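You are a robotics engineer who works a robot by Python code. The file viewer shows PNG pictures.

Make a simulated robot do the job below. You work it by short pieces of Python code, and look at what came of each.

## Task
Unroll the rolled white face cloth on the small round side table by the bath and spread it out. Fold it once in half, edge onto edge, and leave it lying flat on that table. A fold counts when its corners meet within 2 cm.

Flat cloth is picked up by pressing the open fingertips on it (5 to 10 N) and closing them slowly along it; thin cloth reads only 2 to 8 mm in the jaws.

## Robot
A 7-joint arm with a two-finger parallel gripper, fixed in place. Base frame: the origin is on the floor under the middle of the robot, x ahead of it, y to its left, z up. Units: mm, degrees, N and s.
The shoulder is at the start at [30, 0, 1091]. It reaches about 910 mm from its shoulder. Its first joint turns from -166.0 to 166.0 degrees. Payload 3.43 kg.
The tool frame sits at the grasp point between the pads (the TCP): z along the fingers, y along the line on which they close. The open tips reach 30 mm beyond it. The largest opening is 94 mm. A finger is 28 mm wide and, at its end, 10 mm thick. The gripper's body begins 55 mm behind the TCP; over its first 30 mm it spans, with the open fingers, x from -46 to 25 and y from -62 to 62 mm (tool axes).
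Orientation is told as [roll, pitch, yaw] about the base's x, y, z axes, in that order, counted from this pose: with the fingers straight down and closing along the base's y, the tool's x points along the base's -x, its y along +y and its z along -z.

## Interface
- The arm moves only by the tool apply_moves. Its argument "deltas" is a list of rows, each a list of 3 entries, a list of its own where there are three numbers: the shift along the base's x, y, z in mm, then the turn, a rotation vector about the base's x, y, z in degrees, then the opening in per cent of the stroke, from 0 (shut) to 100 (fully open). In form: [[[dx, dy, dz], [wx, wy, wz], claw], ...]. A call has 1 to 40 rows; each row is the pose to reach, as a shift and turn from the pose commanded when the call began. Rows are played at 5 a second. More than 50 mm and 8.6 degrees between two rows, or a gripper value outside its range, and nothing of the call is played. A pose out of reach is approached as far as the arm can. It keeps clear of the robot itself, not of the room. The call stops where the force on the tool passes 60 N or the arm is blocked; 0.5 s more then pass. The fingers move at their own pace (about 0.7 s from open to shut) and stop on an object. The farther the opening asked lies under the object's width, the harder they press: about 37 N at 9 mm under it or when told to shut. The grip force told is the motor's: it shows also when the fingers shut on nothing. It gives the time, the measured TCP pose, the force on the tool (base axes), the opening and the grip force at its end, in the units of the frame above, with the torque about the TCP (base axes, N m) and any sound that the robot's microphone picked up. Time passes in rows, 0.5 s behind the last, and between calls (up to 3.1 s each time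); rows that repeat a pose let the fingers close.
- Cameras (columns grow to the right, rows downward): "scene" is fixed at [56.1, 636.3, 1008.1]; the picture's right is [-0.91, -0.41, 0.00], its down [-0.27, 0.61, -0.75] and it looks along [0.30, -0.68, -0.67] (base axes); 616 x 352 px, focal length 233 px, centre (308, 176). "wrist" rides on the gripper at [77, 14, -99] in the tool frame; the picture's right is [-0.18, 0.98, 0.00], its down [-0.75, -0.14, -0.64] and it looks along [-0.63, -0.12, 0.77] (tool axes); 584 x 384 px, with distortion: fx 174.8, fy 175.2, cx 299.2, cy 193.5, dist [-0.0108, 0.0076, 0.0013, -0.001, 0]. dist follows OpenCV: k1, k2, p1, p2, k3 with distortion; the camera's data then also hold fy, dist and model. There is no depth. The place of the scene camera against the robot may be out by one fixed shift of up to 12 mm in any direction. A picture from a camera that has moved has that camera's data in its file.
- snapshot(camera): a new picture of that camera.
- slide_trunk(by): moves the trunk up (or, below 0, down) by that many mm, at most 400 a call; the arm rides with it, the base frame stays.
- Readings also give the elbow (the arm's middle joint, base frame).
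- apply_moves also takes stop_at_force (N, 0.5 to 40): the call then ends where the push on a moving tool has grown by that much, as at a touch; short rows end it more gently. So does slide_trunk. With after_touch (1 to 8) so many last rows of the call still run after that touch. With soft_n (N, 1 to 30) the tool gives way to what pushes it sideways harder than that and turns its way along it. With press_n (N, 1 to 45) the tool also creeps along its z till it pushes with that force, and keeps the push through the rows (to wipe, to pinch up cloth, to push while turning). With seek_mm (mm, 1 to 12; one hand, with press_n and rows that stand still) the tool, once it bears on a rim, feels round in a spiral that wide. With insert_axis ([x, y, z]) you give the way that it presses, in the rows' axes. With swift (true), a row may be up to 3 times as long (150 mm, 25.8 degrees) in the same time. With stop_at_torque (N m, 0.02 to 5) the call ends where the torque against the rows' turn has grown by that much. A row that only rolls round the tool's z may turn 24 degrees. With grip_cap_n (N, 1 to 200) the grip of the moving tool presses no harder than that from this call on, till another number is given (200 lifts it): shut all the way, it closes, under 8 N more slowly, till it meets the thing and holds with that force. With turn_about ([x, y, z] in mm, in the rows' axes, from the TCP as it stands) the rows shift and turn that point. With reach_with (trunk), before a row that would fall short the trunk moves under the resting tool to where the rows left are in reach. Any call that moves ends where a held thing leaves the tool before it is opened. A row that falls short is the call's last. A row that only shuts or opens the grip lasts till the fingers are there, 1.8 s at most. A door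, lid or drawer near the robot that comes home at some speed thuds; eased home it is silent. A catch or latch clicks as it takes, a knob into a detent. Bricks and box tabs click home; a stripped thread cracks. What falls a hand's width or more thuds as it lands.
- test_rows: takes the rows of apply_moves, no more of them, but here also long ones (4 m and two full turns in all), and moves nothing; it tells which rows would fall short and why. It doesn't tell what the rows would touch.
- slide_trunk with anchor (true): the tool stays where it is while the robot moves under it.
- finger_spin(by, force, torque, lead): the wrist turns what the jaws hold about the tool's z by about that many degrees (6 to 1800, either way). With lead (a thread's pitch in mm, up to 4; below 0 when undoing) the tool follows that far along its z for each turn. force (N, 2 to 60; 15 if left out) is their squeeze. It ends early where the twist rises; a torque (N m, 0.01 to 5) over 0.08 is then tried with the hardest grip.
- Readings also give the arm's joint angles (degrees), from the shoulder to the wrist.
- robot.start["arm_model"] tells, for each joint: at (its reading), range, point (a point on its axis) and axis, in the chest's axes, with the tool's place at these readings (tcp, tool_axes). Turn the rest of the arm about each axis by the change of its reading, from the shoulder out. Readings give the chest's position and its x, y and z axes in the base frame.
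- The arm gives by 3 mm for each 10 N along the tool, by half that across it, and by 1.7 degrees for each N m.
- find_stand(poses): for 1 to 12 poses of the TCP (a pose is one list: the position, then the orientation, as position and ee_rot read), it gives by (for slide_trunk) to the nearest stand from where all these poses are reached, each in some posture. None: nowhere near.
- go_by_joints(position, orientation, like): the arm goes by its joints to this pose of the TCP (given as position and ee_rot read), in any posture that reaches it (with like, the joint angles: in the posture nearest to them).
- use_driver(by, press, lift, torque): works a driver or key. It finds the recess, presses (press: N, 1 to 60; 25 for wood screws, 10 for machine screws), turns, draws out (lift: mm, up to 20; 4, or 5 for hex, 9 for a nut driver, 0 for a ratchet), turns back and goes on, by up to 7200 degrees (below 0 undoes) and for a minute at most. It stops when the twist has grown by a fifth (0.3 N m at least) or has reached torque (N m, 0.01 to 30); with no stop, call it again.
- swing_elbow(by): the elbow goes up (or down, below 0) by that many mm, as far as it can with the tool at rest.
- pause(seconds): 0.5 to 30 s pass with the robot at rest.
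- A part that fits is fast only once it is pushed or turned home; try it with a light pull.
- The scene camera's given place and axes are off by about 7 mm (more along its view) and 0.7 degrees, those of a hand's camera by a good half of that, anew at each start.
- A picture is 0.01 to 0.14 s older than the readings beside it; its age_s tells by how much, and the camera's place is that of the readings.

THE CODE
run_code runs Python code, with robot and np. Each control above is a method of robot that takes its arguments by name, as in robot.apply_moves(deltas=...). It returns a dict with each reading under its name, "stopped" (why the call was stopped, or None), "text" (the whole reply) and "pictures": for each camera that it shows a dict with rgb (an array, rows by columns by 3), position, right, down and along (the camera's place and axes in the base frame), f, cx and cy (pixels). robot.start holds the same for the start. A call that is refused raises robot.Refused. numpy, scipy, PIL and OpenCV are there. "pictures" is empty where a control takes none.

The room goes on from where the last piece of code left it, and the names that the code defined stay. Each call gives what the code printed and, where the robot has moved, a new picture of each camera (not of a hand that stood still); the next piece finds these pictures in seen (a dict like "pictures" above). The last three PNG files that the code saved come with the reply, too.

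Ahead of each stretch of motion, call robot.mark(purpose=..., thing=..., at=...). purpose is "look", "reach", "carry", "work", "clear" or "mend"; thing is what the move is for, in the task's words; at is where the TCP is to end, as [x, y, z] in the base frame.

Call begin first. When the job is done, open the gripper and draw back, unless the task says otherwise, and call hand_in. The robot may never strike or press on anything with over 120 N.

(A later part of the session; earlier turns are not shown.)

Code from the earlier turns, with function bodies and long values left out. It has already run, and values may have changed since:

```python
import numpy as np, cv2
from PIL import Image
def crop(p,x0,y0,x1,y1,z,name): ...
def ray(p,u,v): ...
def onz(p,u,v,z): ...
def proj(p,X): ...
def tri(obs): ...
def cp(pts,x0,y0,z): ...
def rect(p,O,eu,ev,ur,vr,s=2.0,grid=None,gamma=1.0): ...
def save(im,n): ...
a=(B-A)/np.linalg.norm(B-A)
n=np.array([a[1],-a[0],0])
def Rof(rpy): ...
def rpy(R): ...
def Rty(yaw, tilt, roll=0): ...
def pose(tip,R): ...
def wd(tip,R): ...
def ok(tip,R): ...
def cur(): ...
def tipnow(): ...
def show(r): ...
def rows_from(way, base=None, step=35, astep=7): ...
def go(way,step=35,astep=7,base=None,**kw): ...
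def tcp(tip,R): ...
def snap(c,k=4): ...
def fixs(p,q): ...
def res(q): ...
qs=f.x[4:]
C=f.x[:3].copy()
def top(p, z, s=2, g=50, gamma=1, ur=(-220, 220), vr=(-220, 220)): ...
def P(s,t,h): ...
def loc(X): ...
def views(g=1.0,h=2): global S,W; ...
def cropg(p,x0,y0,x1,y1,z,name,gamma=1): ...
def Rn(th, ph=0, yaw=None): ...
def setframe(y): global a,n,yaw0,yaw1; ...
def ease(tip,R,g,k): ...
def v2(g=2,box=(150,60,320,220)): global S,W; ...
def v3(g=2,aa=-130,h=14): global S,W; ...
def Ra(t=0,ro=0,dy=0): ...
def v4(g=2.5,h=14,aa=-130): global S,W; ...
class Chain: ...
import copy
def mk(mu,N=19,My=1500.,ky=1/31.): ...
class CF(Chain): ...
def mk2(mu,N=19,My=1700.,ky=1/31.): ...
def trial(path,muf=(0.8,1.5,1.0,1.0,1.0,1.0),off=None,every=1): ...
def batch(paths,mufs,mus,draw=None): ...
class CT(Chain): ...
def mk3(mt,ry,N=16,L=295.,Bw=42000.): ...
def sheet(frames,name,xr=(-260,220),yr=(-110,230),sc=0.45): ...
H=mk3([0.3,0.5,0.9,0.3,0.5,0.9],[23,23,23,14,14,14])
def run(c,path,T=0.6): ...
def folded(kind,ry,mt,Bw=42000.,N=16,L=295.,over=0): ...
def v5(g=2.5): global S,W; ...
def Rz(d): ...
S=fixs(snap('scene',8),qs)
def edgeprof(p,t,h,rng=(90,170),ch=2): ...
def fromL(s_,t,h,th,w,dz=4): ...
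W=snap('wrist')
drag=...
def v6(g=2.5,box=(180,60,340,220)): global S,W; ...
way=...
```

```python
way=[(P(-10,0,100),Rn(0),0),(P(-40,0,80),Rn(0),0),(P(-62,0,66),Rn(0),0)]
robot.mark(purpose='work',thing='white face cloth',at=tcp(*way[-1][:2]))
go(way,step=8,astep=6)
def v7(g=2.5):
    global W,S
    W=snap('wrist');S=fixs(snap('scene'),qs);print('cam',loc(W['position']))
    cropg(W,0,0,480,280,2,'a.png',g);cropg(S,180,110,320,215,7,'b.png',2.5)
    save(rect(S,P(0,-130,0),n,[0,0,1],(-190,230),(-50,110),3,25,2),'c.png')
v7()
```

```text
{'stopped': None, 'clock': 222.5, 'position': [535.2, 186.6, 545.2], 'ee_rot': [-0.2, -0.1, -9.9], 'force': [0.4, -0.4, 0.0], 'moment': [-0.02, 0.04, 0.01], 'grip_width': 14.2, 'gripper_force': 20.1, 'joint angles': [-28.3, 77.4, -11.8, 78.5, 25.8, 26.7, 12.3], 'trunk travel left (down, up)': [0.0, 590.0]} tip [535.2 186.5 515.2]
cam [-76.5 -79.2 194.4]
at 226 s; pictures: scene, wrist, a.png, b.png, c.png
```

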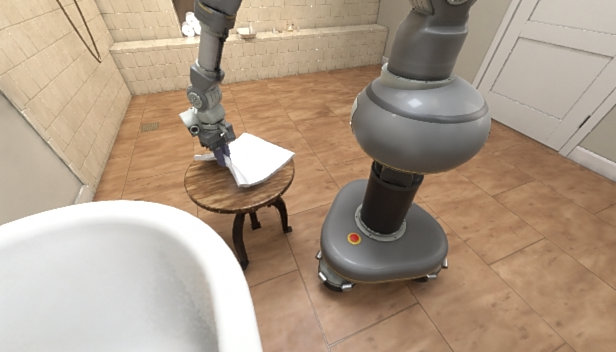

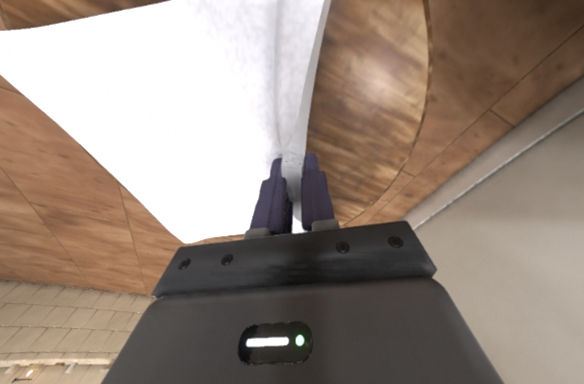

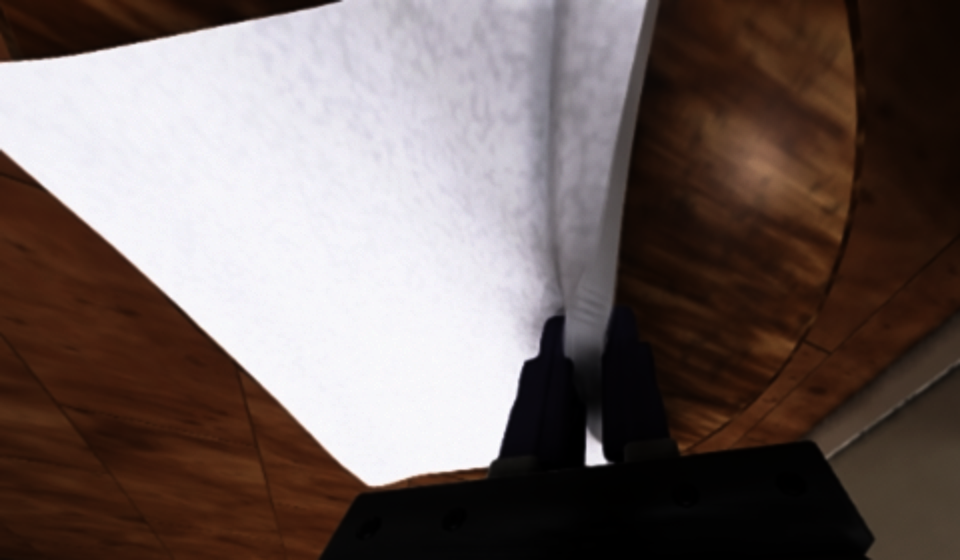

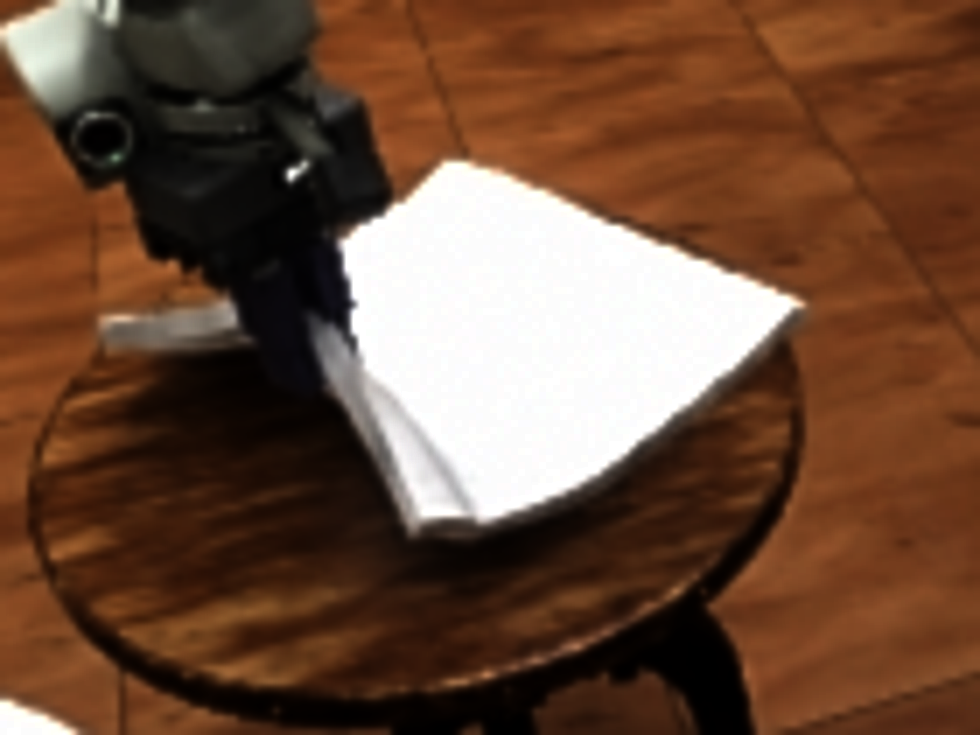

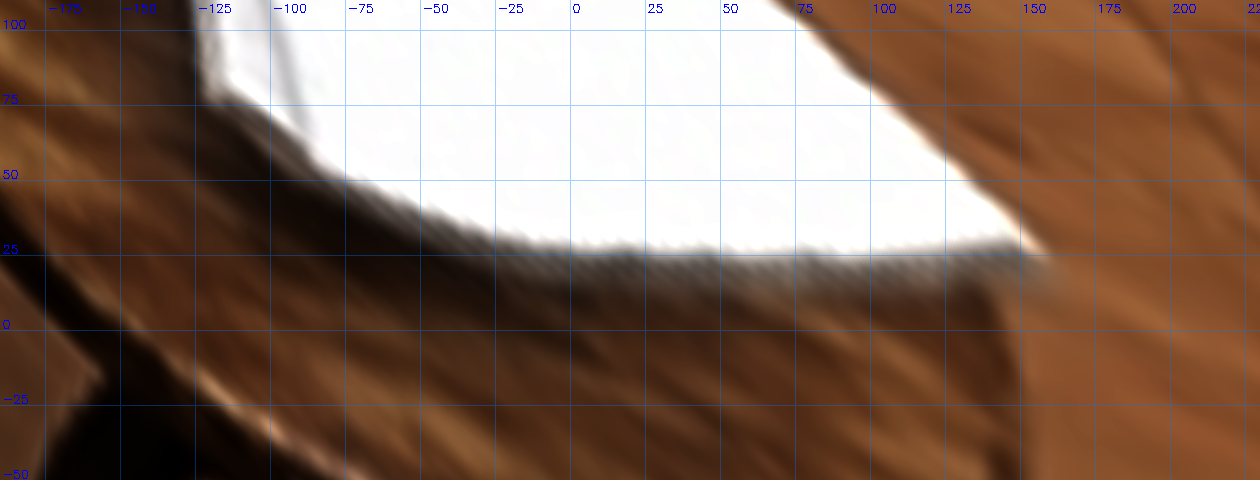

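```python
save(top(S,C[2]+14,s=2.3,g=25,gamma=2.5,ur=(-220,240)),'a.png')
save(top(W,C[2]+14,s=2.3,g=25,gamma=2.5,ur=(-220,240)),'b.png')
```

```text
at 226 s; pictures: a.png, b.png
```

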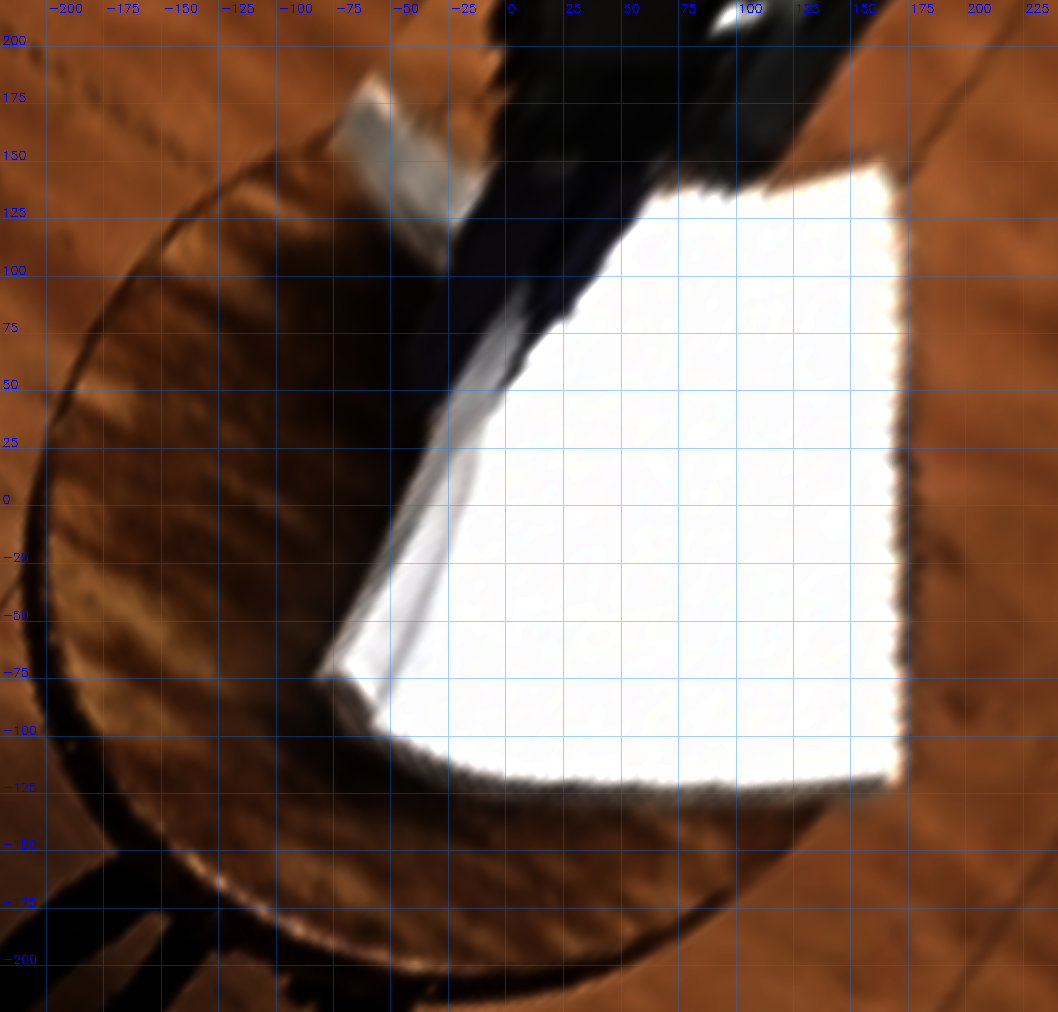

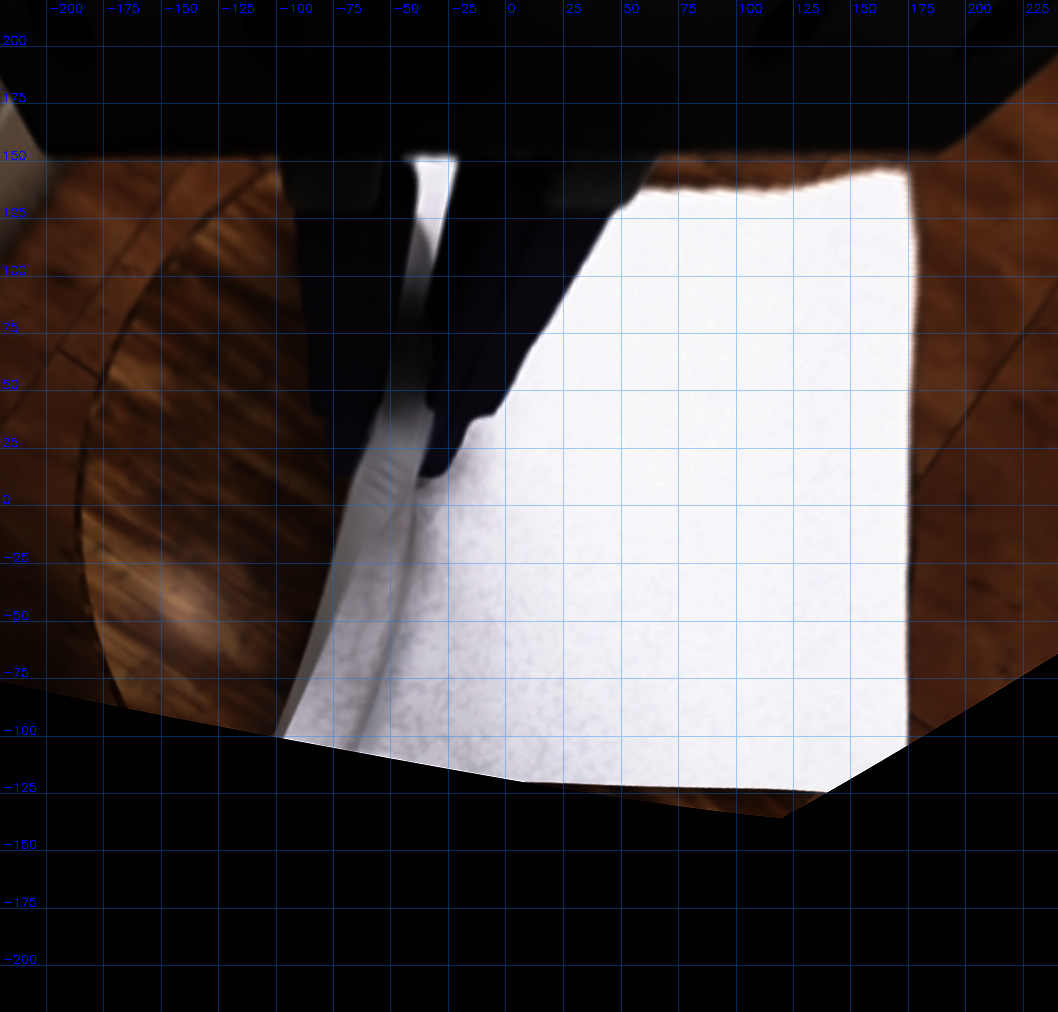

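```python
way=[(P(-86,-4,48),Rn(0),0),(P(-105,-7,31),Rn(-2),0),(P(-116,-8,22),Rn(-4),0)]
print([round(wd(w[0],w[1])) for w in way])
robot.mark(purpose='work',thing='white face cloth',at=tcp(*way[-1][:2]))
go(way,step=8,astep=6)
v7();save(top(S,C[2]+14,s=2.3,g=25,gamma=2.5,ur=(-220,240)),'a.png')
```

```text
[606, 625, 639]
{'stopped': None, 'clock': 228.4, 'position': [537.6, 246.2, 499.3], 'ee_rot': [-3.9, 0.0, -10.1], 'force': [-0.2, -0.2, 0.7], 'moment': [-0.01, 0.02, -0.05], 'grip_width': 14.3, 'gripper_force': 21.6, 'joint angles': [-36.3, 88.5, -17.0, 61.5, 25.1, 35.7, 24.2], 'trunk travel left (down, up)': [0.0, 590.0]} tip [537.2 244.2 469.4]
cam [-141.7  -85.6  148.4]
at 230 s; pictures: scene, wrist, b.png, c.png, a.png
```

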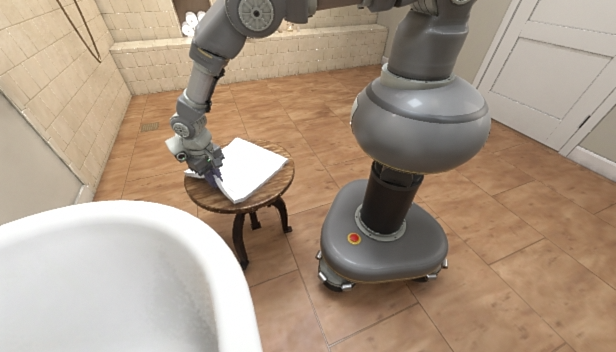

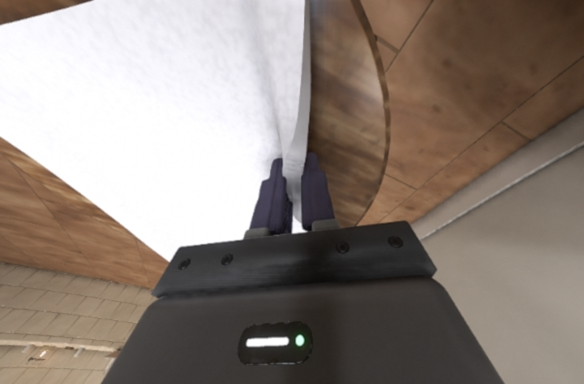

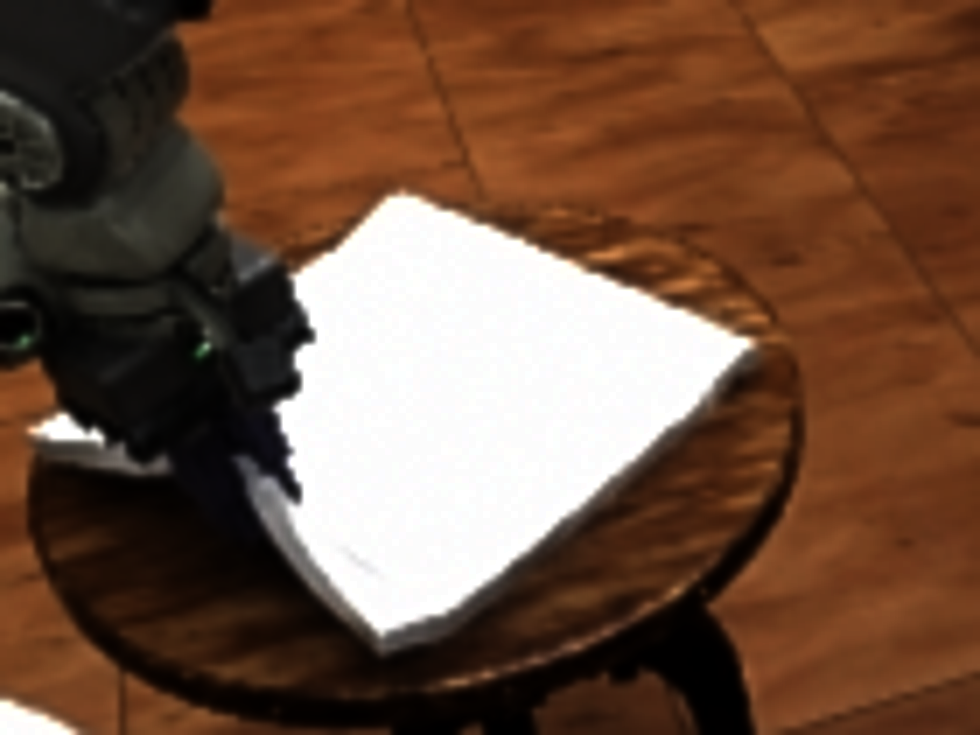

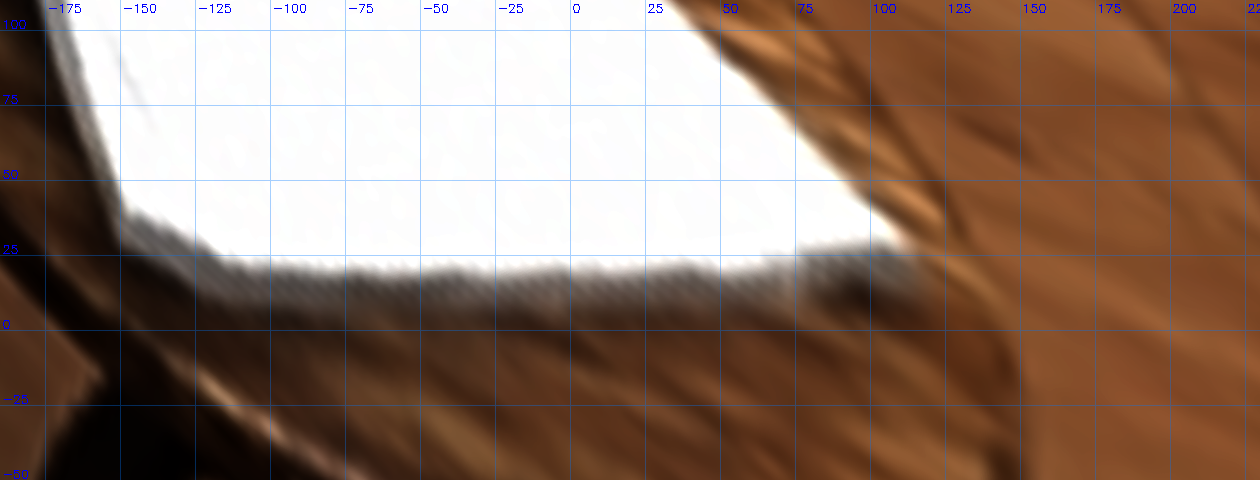

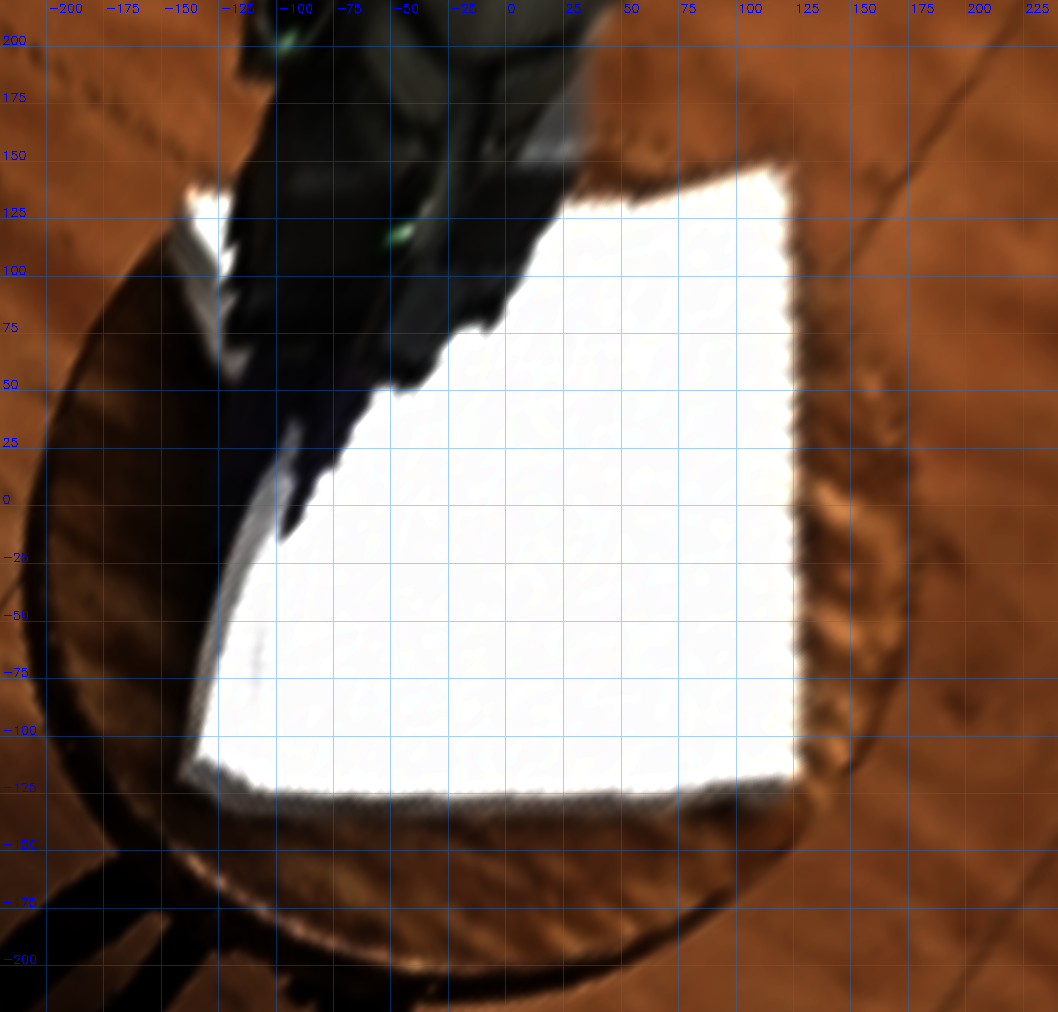

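```python
robot.mark(purpose='clear',thing='white face cloth',at=tcp(P(-128,-8,78),Rn(0)))
go([(P(-128,-8,24),Rn(-3),55,3),(P(-130,-8,50),Rn(-1),62),(P(-128,-8,78),Rn(0),62)],step=15)
show(robot.pause(seconds=2))
v7();save(top(S,C[2]+14,s=2.3,g=25,gamma=2.5,ur=(-220,240)),'a.png');save(top(W,C[2]+14,s=2.3,g=25,gamma=2.5,ur=(-220,240)),'b.png')
```

```text
{'stopped': None, 'clock': 232.0, 'position': [537.3, 254.5, 557.2], 'ee_rot': [0.2, -0.1, -10.0], 'force': [1.2, 0.3, 0.0], 'moment': [0.0, -0.02, 0.0], 'grip_width': 58.6, 'gripper_force': 0.0, 'joint angles': [-34.9, 78.6, -13.7, 71.7, 25.7, 32.6, 20.0], 'trunk travel left (down, up)': [0.0, 590.0]} tip [537.4 254.6 527.2]
{'stopped': None, 'clock': 234.0, 'position': [537.4, 254.4, 557.1], 'ee_rot': [0.1, -0.1, -10.0], 'force': [1.0, -0.4, -0.5], 'moment': [0.04, 0.03, -0.01], 'grip_width': 58.6, 'gripper_force': 0.0, 'joint angles': [-34.9, 78.6, -13.8, 71.6, 25.7, 32.7, 20.1], 'trunk travel left (down, up)': [0.0, 590.0]} tip [537.5 254.4 527.1]
['mean force: [0.09, -0.05, 0.18]']
cam [-143.   -87.4  208.2]
at 234 s; pictures: scene, wrist, c.png, a.png, b.png
```

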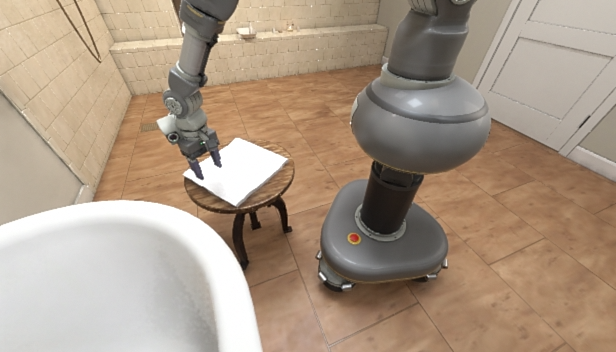

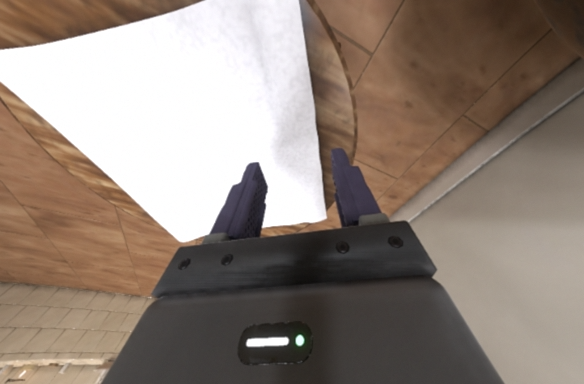

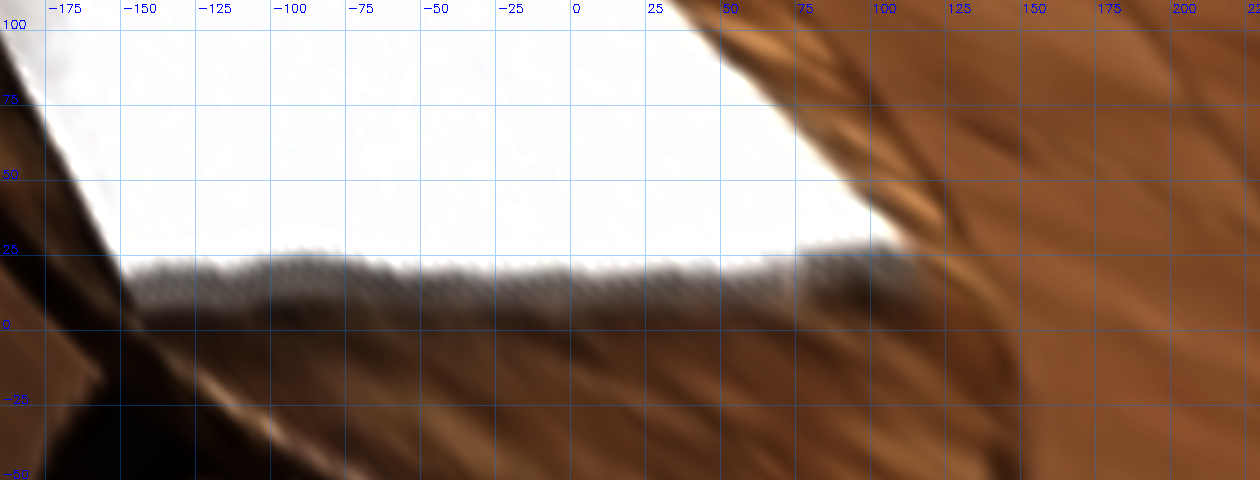

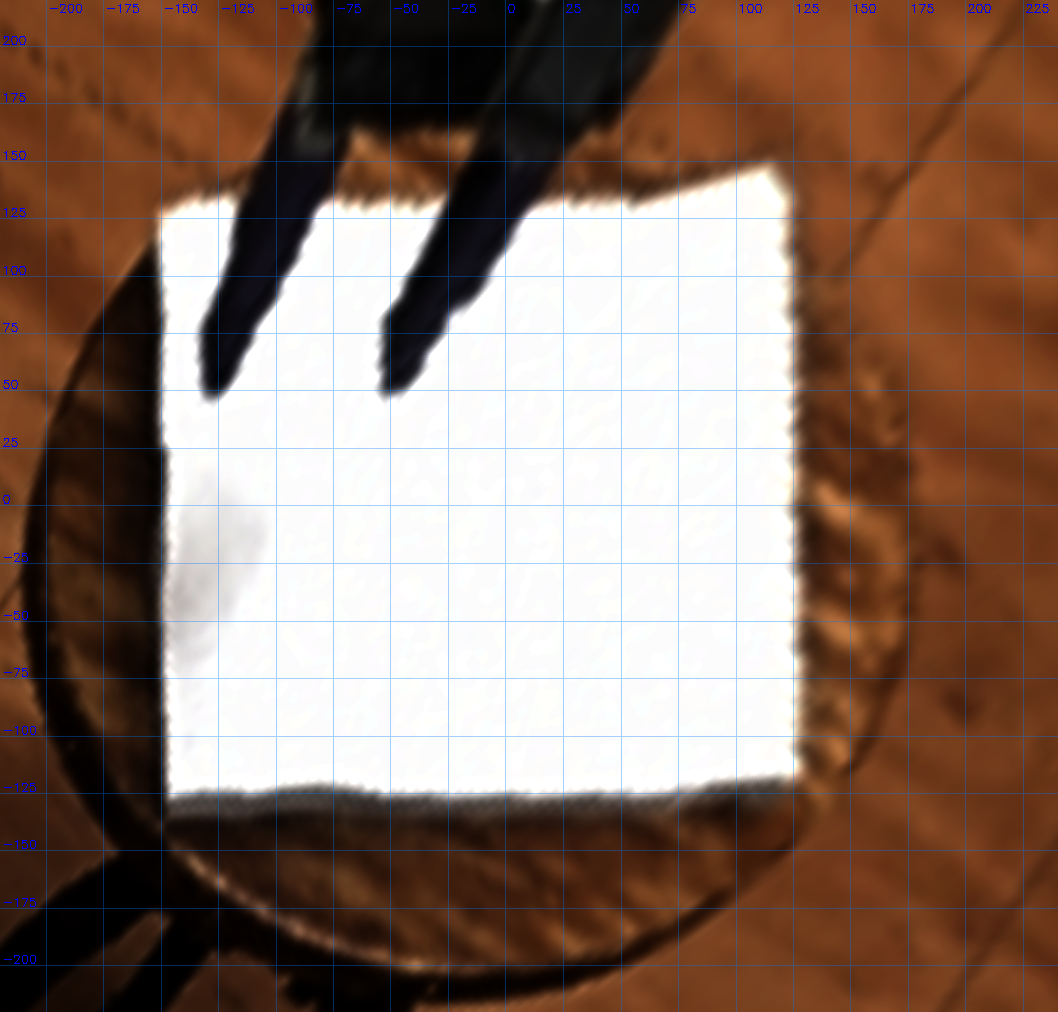

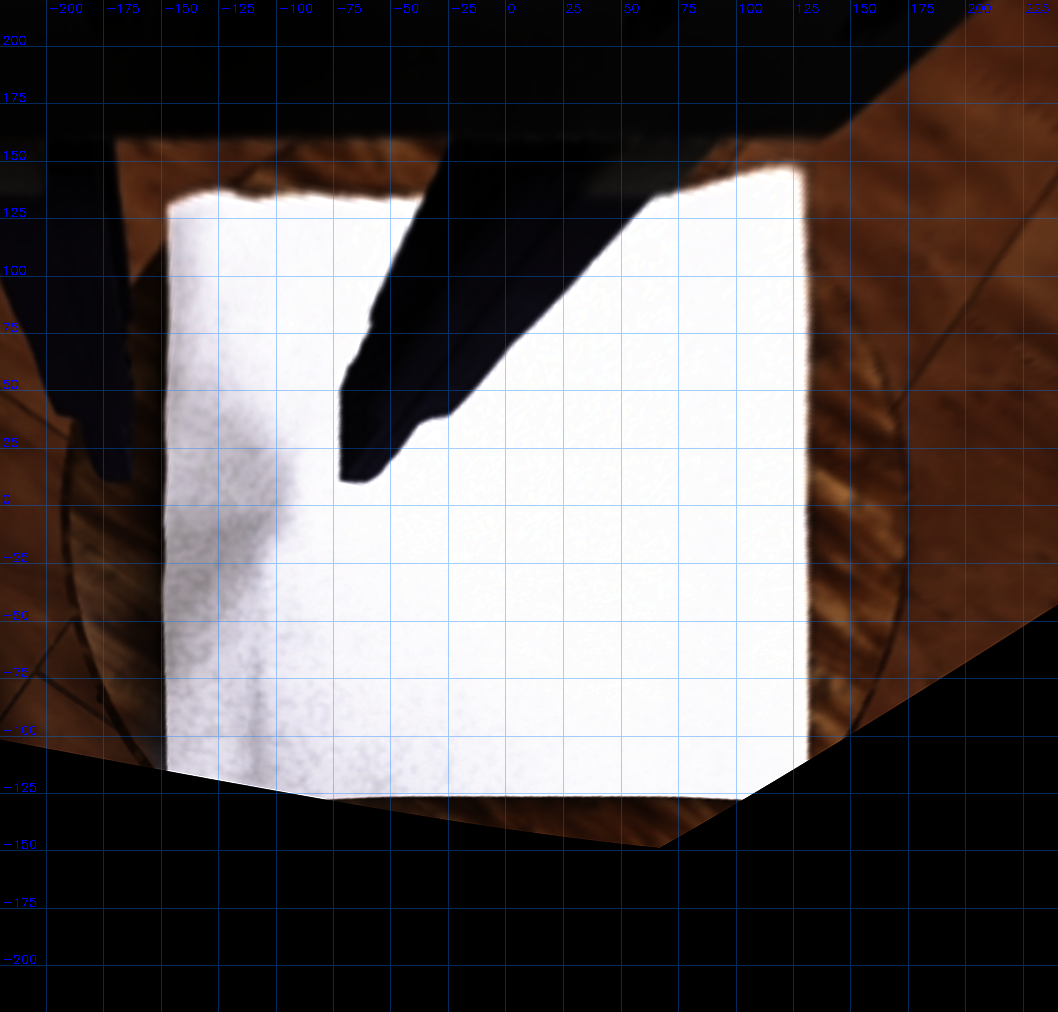

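```python
class CS(CT):
    fin=None
    def step(s,dt,pin=None):
        if s.fin is not None:
            x=s.x;U=np.array([0,1/3,2/3]);e=np.concatenate([x[:,1:]-x[:,:-1],np.zeros((s.B,1,2))],1)
            pw_=x[:,:,None]+U[None,None,:,None]*e[:,:,None]
            t_=np.radians(s.fin[:,2]);eu=np.stack([np.cos(t_),np.sin(t_)],1)[:,None,None];ev=np.stack([-np.sin(t_),np.cos(t_)],1)[:,None,None]
            r_=pw_-s.fin[:,None,None,:2];p=np.stack([(r_*eu).sum(-1),(r_*ev).sum(-1)],-1)
            q=np.stack([np.clip(p[...,0],-9,-1),np.maximum(p[...,1],1)],-1);dd=p-q;dn=np.sqrt((dd*dd).sum(-1))+1e-9
            fn=4*np.maximum(0,8-dn);fn[:,-1,1:]=0;nr=dd/dn[...,None];tg=np.stack([-nr[...,1],nr[...,0]],-1)
            if s.fp is None: s.fp=p.copy();s.ff=np.zeros_like(fn)
            lim=s.muf[:,None,None]*fn;s.ff=np.clip(s.ff-4*((p-s.fp)*tg).sum(-1),-lim,lim);s.fp=p.copy()
            fl=fn[...,None]*nr+s.ff[...,None]*tg;f=fl[...,:1]*eu+fl[...,1:]*ev
            F=(f*(1-U)[None,None,:,None]).sum(2);F[:,1:]+=(f*U[None,None,:,None]).sum(2)[:,:-1]
            s.v+=dt*F*9810/np.maximum(s.w,.7)[:,None];s.loc=p[:,0,0]
        CT.step(s,dt,pin)
def flatA(mt):
    B=len(mt);c=CS([0]*B,N=15,L=283.);l=c.l;c.mt=np.array(mt,float);c.pp=None;c.k=42000/l/l;c.ty=np.full((B,1),l/23)
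    c.tr=-np.tile(np.radians([25,-20,38,38,40,40,42,45,48,50,50,55,65.]),(B,1))
    c.x[:]=np.stack([np.arange(15)*l-148,np.full(15,7.)],1);c.rest(0.4);return c
def scoop(path,combos=((0.8,.4),(1.2,.4),(2,.4),(0.8,.8),(1.2,.8),(2,.8))):
    c=flatA([m for _,m in combos]);c.muf=np.array([f for f,_ in combos]);c.fp=None;c.fin=np.tile(np.array(path[0],float),(c.B,1));fr=[];fs=[]
    for p in path[1:]:
        f0=c.fin.copy();K=500
        for k in range(1,K+1): c.fin=f0+(np.array(p)-f0)*k/K;c.step(5e-4)
        fr.append(c.x.copy());fs.append(p)
    xr=(-190,-30);yr=(-5,80);sc=1.25;sheet(fr,'a.png',xr,yr,sc);im=np.array(Image.open('a.png'));w=int(160*sc);h=int(85*sc)
    for i,p in enumerate(fs):
        t_=np.radians(p[2]);eu=np.array([np.cos(t_),np.sin(t_)]);ev=np.array([-eu[1],eu[0]])
        Q=np.array([p[:2]+u*eu+v*ev for u,v in((0,0),(-10,0),(-10,35),(0,35))])
        for b in range(c.B): cv2.polylines(im,[np.stack([(Q[:,0]-xr[0])*sc+w*b,(yr[1]-Q[:,1])*sc+h*i],1).astype(np.int32)],True,(60,0,120),2)
    save(im,'a.png');print('slide',(c.x[:,9,0]-(9*c.l-148)).round(),'tip in finger',c.loc.round().tolist());return c
c=scoop([(-160,5,25),(-152,5,25),(-149,12,26),(-145,22,28),(-138,32,30),(-130,40,30),(-122,38,28),(-114,30,24),(-107,24,15),(-104,22,8)])
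for uv in [(10,221),(60,208),(110,201),(160,203),(200,220),(230,250),(250,290),(261,345)]: print(uv,onz(S,*uv,590).round())
```

```text
slide [2. 2. 2. 0. 0. 0.] tip in finger [[8.0, 22.0], [8.0, 22.0], [8.0, 22.0], [11.0, 21.0], [11.0, 21.0], [11.0, 21.0]]
(10, 221) [748. 608. 590.]
(60, 208) [692. 543. 590.]
(110, 201) [611. 482. 590.]
(160, 203) [501. 439. 590.]
(200, 220) [382. 438. 590.]
(230, 250) [277. 471. 590.]
(250, 290) [197. 519. 590.]
(261, 345) [137. 579. 590.]
at 234 s; pictures: a.png
```

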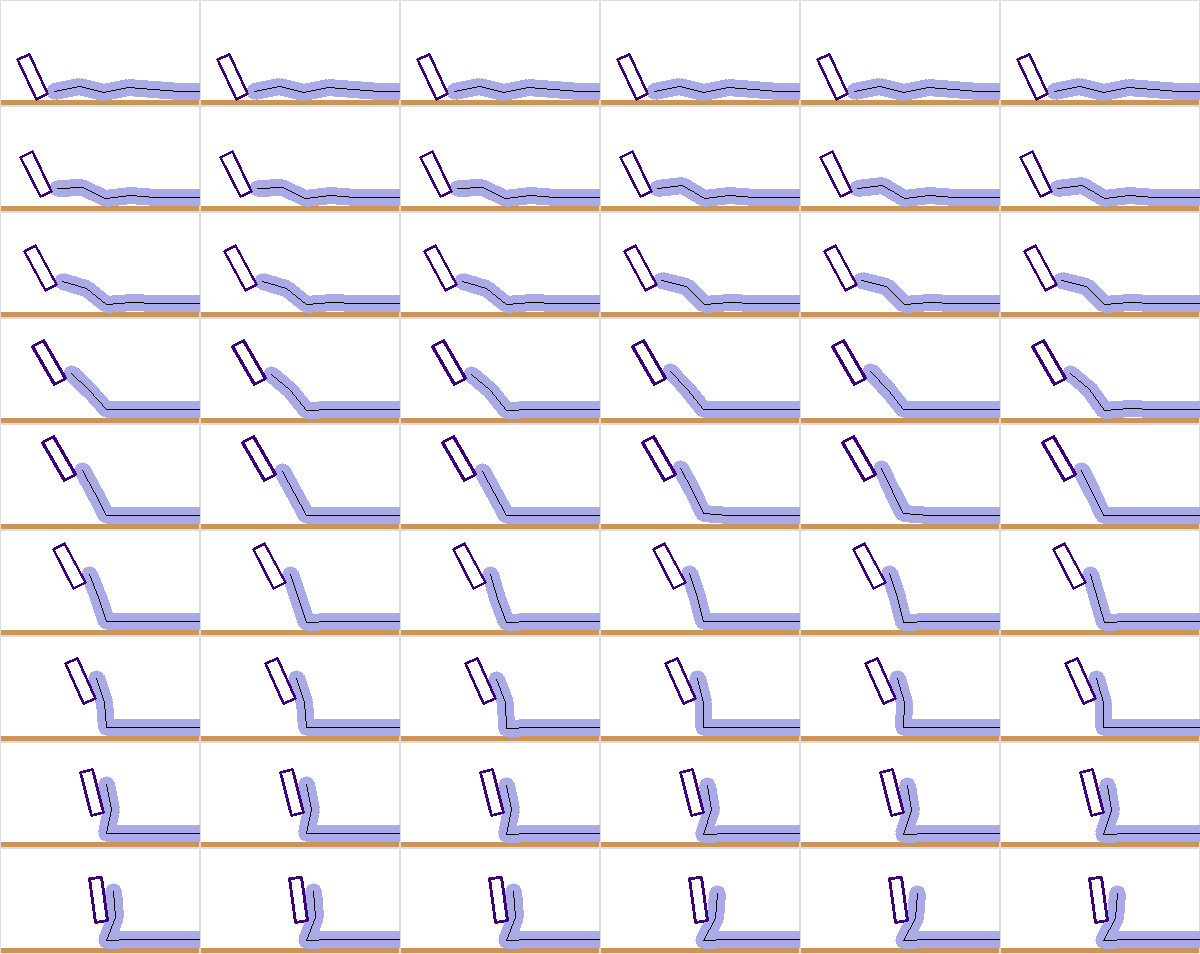

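```python
c=scoop([(-160,3,12),(-153,3,12),(-151,10,12),(-148,20,12),(-142,31,12),(-134,39,12),(-126,38,12),(-119,28,10),(-116,18,6)],combos=((0.6,.4),(0.9,.4),(1.5,.4),(0.6,.8),(0.9,.8),(1.5,.8)))
def fromO(s_,t,h,th,ph,w):
    R=Rn(th,ph);return (P(s_,t,h)-R[:,1]*w/2,R,min(100,w/0.94))
for th,ph,w in ((-12,0,94),(-12,8,94),(-15,10,80),(-15,0,80),(-18,12,70)):
    tp,R,_=fromO(-162,3,3,th,ph,w);print(th,ph,w,round(wd(tp,R)),(tp-235*R[:,2]).round(),loc(tp+(-R[:,1])*w/2))
cropg(snap('scene'),140,60,240,200,7,'b.png',1)
```

```text
slide [0. 0. 0. 0. 0. 0.] tip in finger [[7.0, 28.0], [7.0, 28.0], [7.0, 28.0], [7.0, 28.0], [7.0, 28.0], [7.0, 28.0]]
-12 0 94 670 [556. 289. 692.] [-70.1   3.   22.5]
-12 8 94 649 [523. 294. 689.] [-70.1   3.   22.5]
-15 10 80 656 [519. 314. 686.] [-84.7   3.   23.7]
-15 0 80 682 [559. 308. 689.] [-84.7   3.   23.7]
-18 12 70 663 [514. 332. 681.] [-95.4   3.   24.6]
at 234 s; pictures: a.png, b.png
```

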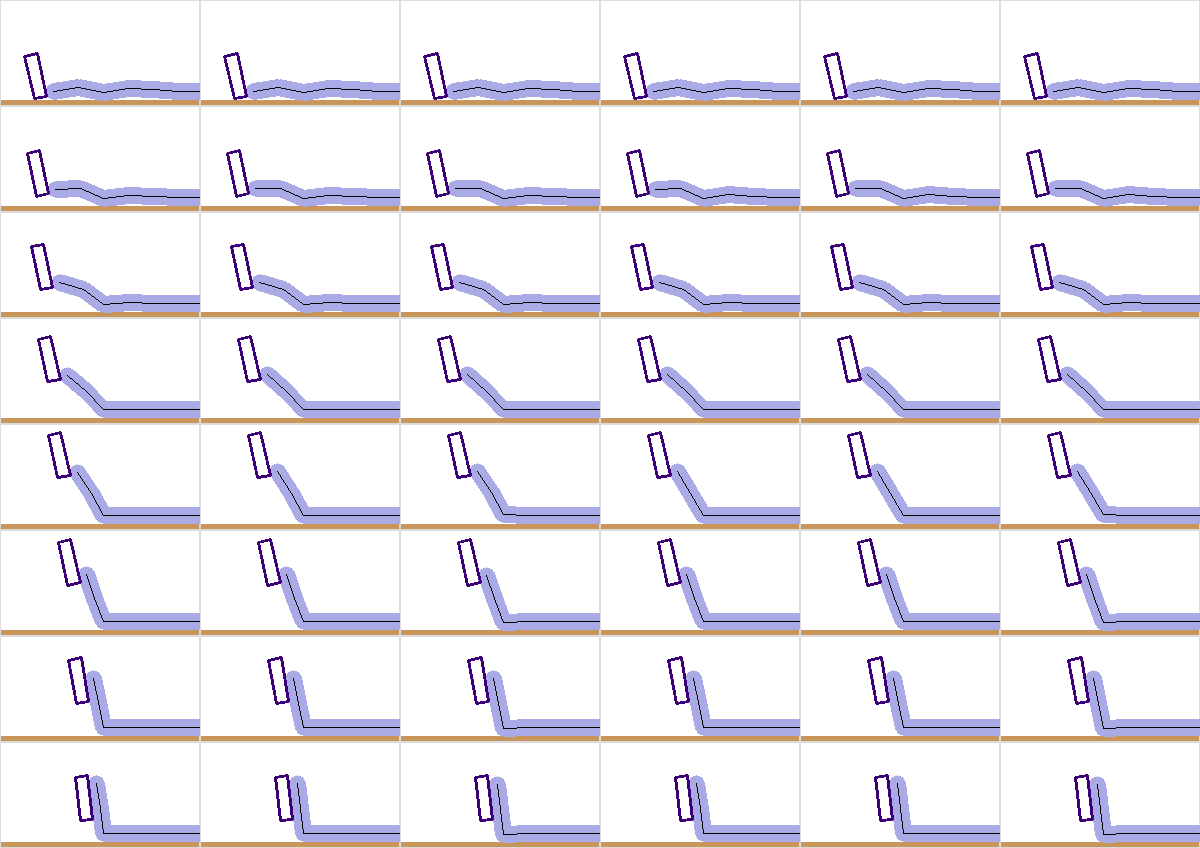

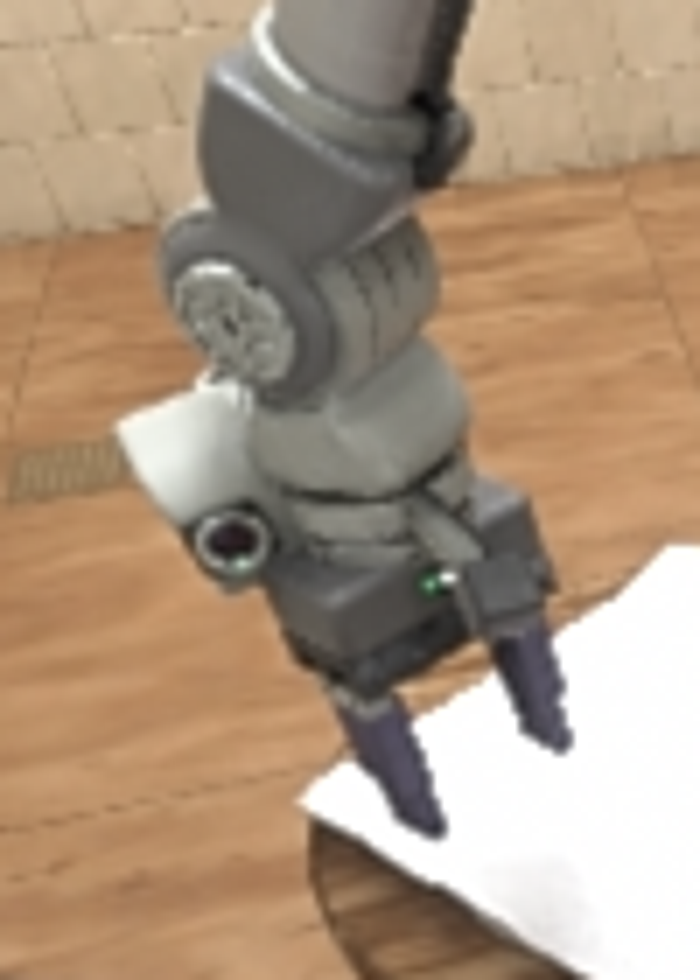

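```python
tp,R,g=fromO(-164,3,7,-14,6,94)
way=[fromO(-168,0,45,-9,4,90),(tp,R,g)]
print(round(wd(tp,R)),robot.test_rows(deltas=rows_from(way+[fromO(-164,3,2,-14,6,94)],step=15))['text'])
robot.mark(purpose='reach',thing='edge of the face cloth',at=tcp(*fromO(-152,3,4,-14,6,94)[:2]))
go(way,step=15)
show(robot.apply_moves(deltas=[[[0,0,-1.5*i],[0,0,0],100.] for i in range(1,8)],stop_at_force=2.5))
O=loc(tipnow()+cur()[1][:,1]*47);print('O',O)
h0=O[2]+0.6
go([fromO(-152,3,h0,-14,6,94)+(4,)])
print('O',loc(tipnow()+cur()[1][:,1]*47))
W=snap('wrist');print(loc(W['position']));cropg(W,270,60,420,240,6,'a.png',2.5)
save(rect(W,P(0,0,8),n,a,(-200,-90),(-110,100),5,10,2.5),'b.png')
```

```text
658 every row is in reach
{'stopped': None, 'clock': 235.5, 'position': [544.8, 250.8, 495.9], 'ee_rot': [-14.1, -5.5, -8.7], 'force': [0.2, 0.1, 0.8], 'moment': [-0.02, 0.02, -0.03], 'grip_width': 91.3, 'gripper_force': 0.1, 'joint angles': [-43.6, 94.0, -26.6, 53.5, 20.6, 42.4, 36.6], 'trunk travel left (down, up)': [0.0, 590.0]} tip [546.5 243.2 466.9]
{'stopped': "stopped in row 4: the force on the tool changed by as much as was asked; the commanded pose now lies on the row's line, as far along as the tool got", 'clock': 236.8, 'position': [545.9, 251.5, 495.4], 'ee_rot': [-14.0, -5.4, -8.7], 'force': [-0.7, -0.9, 1.3], 'moment': [0.03, 0.01, 0.04], 'grip_width': 93.8, 'gripper_force': 0.1, 'joint angles': [-43.4, 94.4, -26.6, 52.9, 20.5, 42.6, 36.6], 'trunk travel left (down, up)': [-1.0, 589.0]} tip [547.5 243.9 466.4]
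["stopped in row 4: the force on the tool changed by as much as was asked; the commanded pose now lies on the row's line, as far along as the tool got"]
O [-164.6    2.8    6.1]
{'stopped': None, 'clock': 238.2, 'position': [544.0, 238.8, 495.7], 'ee_rot': [-14.0, -5.9, -8.2], 'force': [0.3, 0.0, 0.8], 'moment': [-0.03, 0.01, 0.01], 'grip_width': 94.0, 'gripper_force': 0.0, 'joint angles': [-43.3, 92.7, -26.0, 57.3, 20.5, 39.2, 34.9], 'trunk travel left (down, up)': [-1.0, 589.0]} tip [545.9 231.2 466.7]
O [-151.8    3.2    6.4]
[-150.4  -88.4  133.4]
at 238 s; pictures: scene, wrist, a.png, b.png
```

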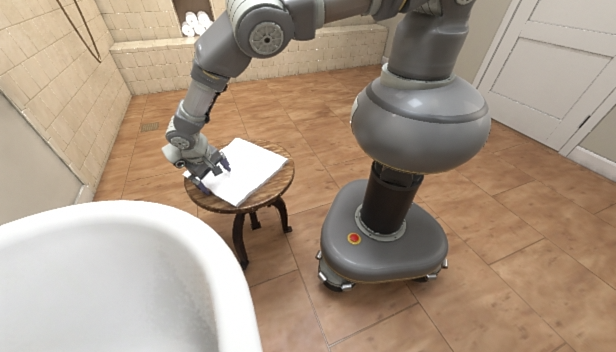

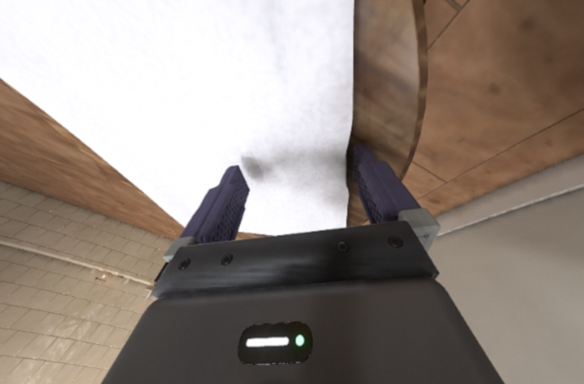

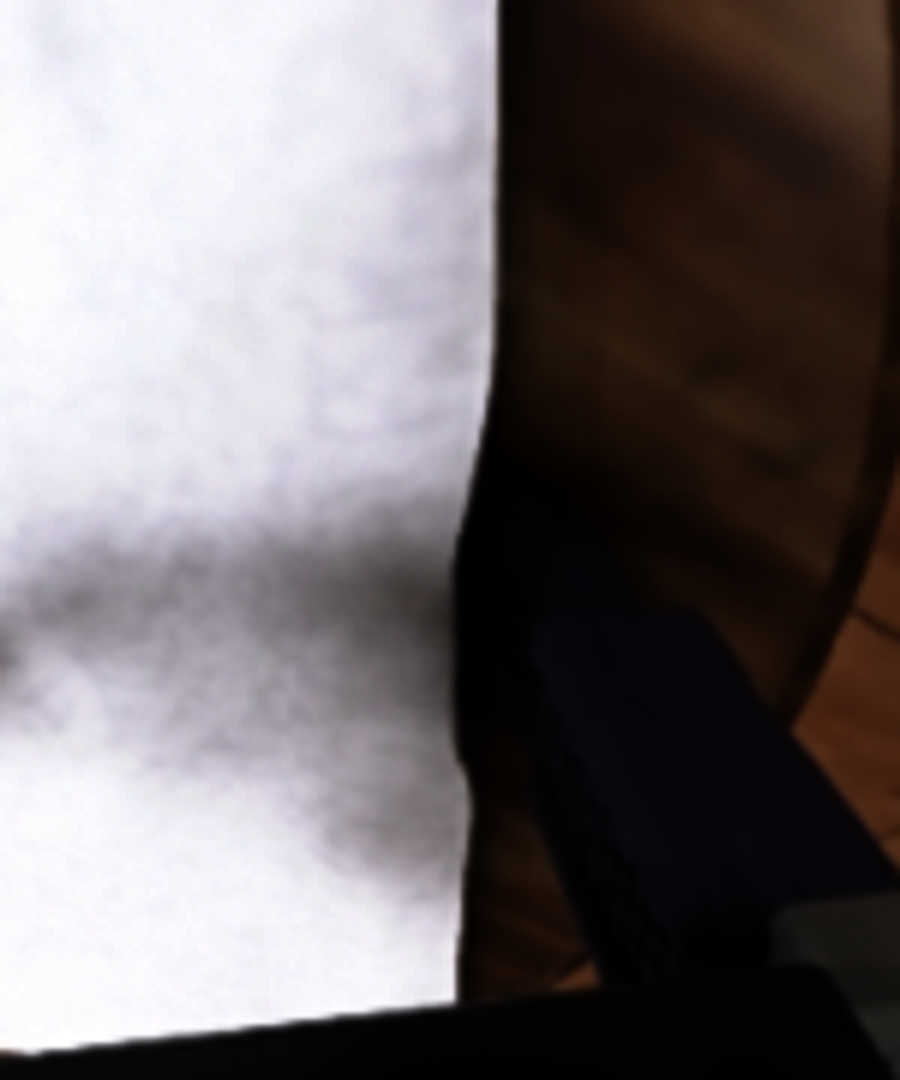

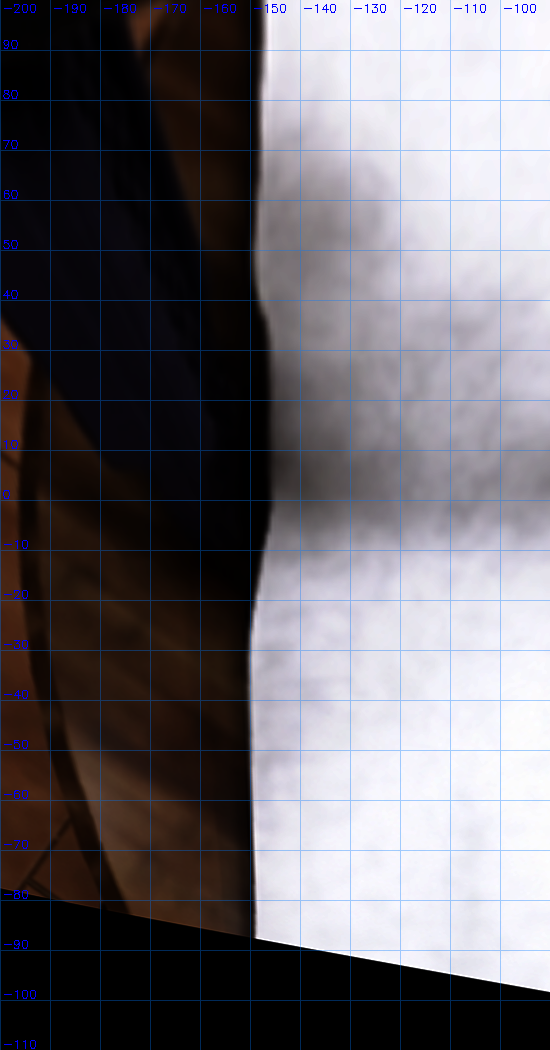

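```python
import inspect
print(cur()); print(loc(tipnow()))
v7()
```

```text
(array([544. , 238.8, 495.7]), array([[-0.98453321,  0.16300577,  0.06421439],
       [ 0.1418734 ,  0.95682878, -0.25367423],
       [-0.10279254, -0.24064039, -0.96515589]]))
[-106.2    3.4   17.7]
cam [-150.4  -88.4  133.4]
at 238 s; pictures: a.png, b.png, c.png
```

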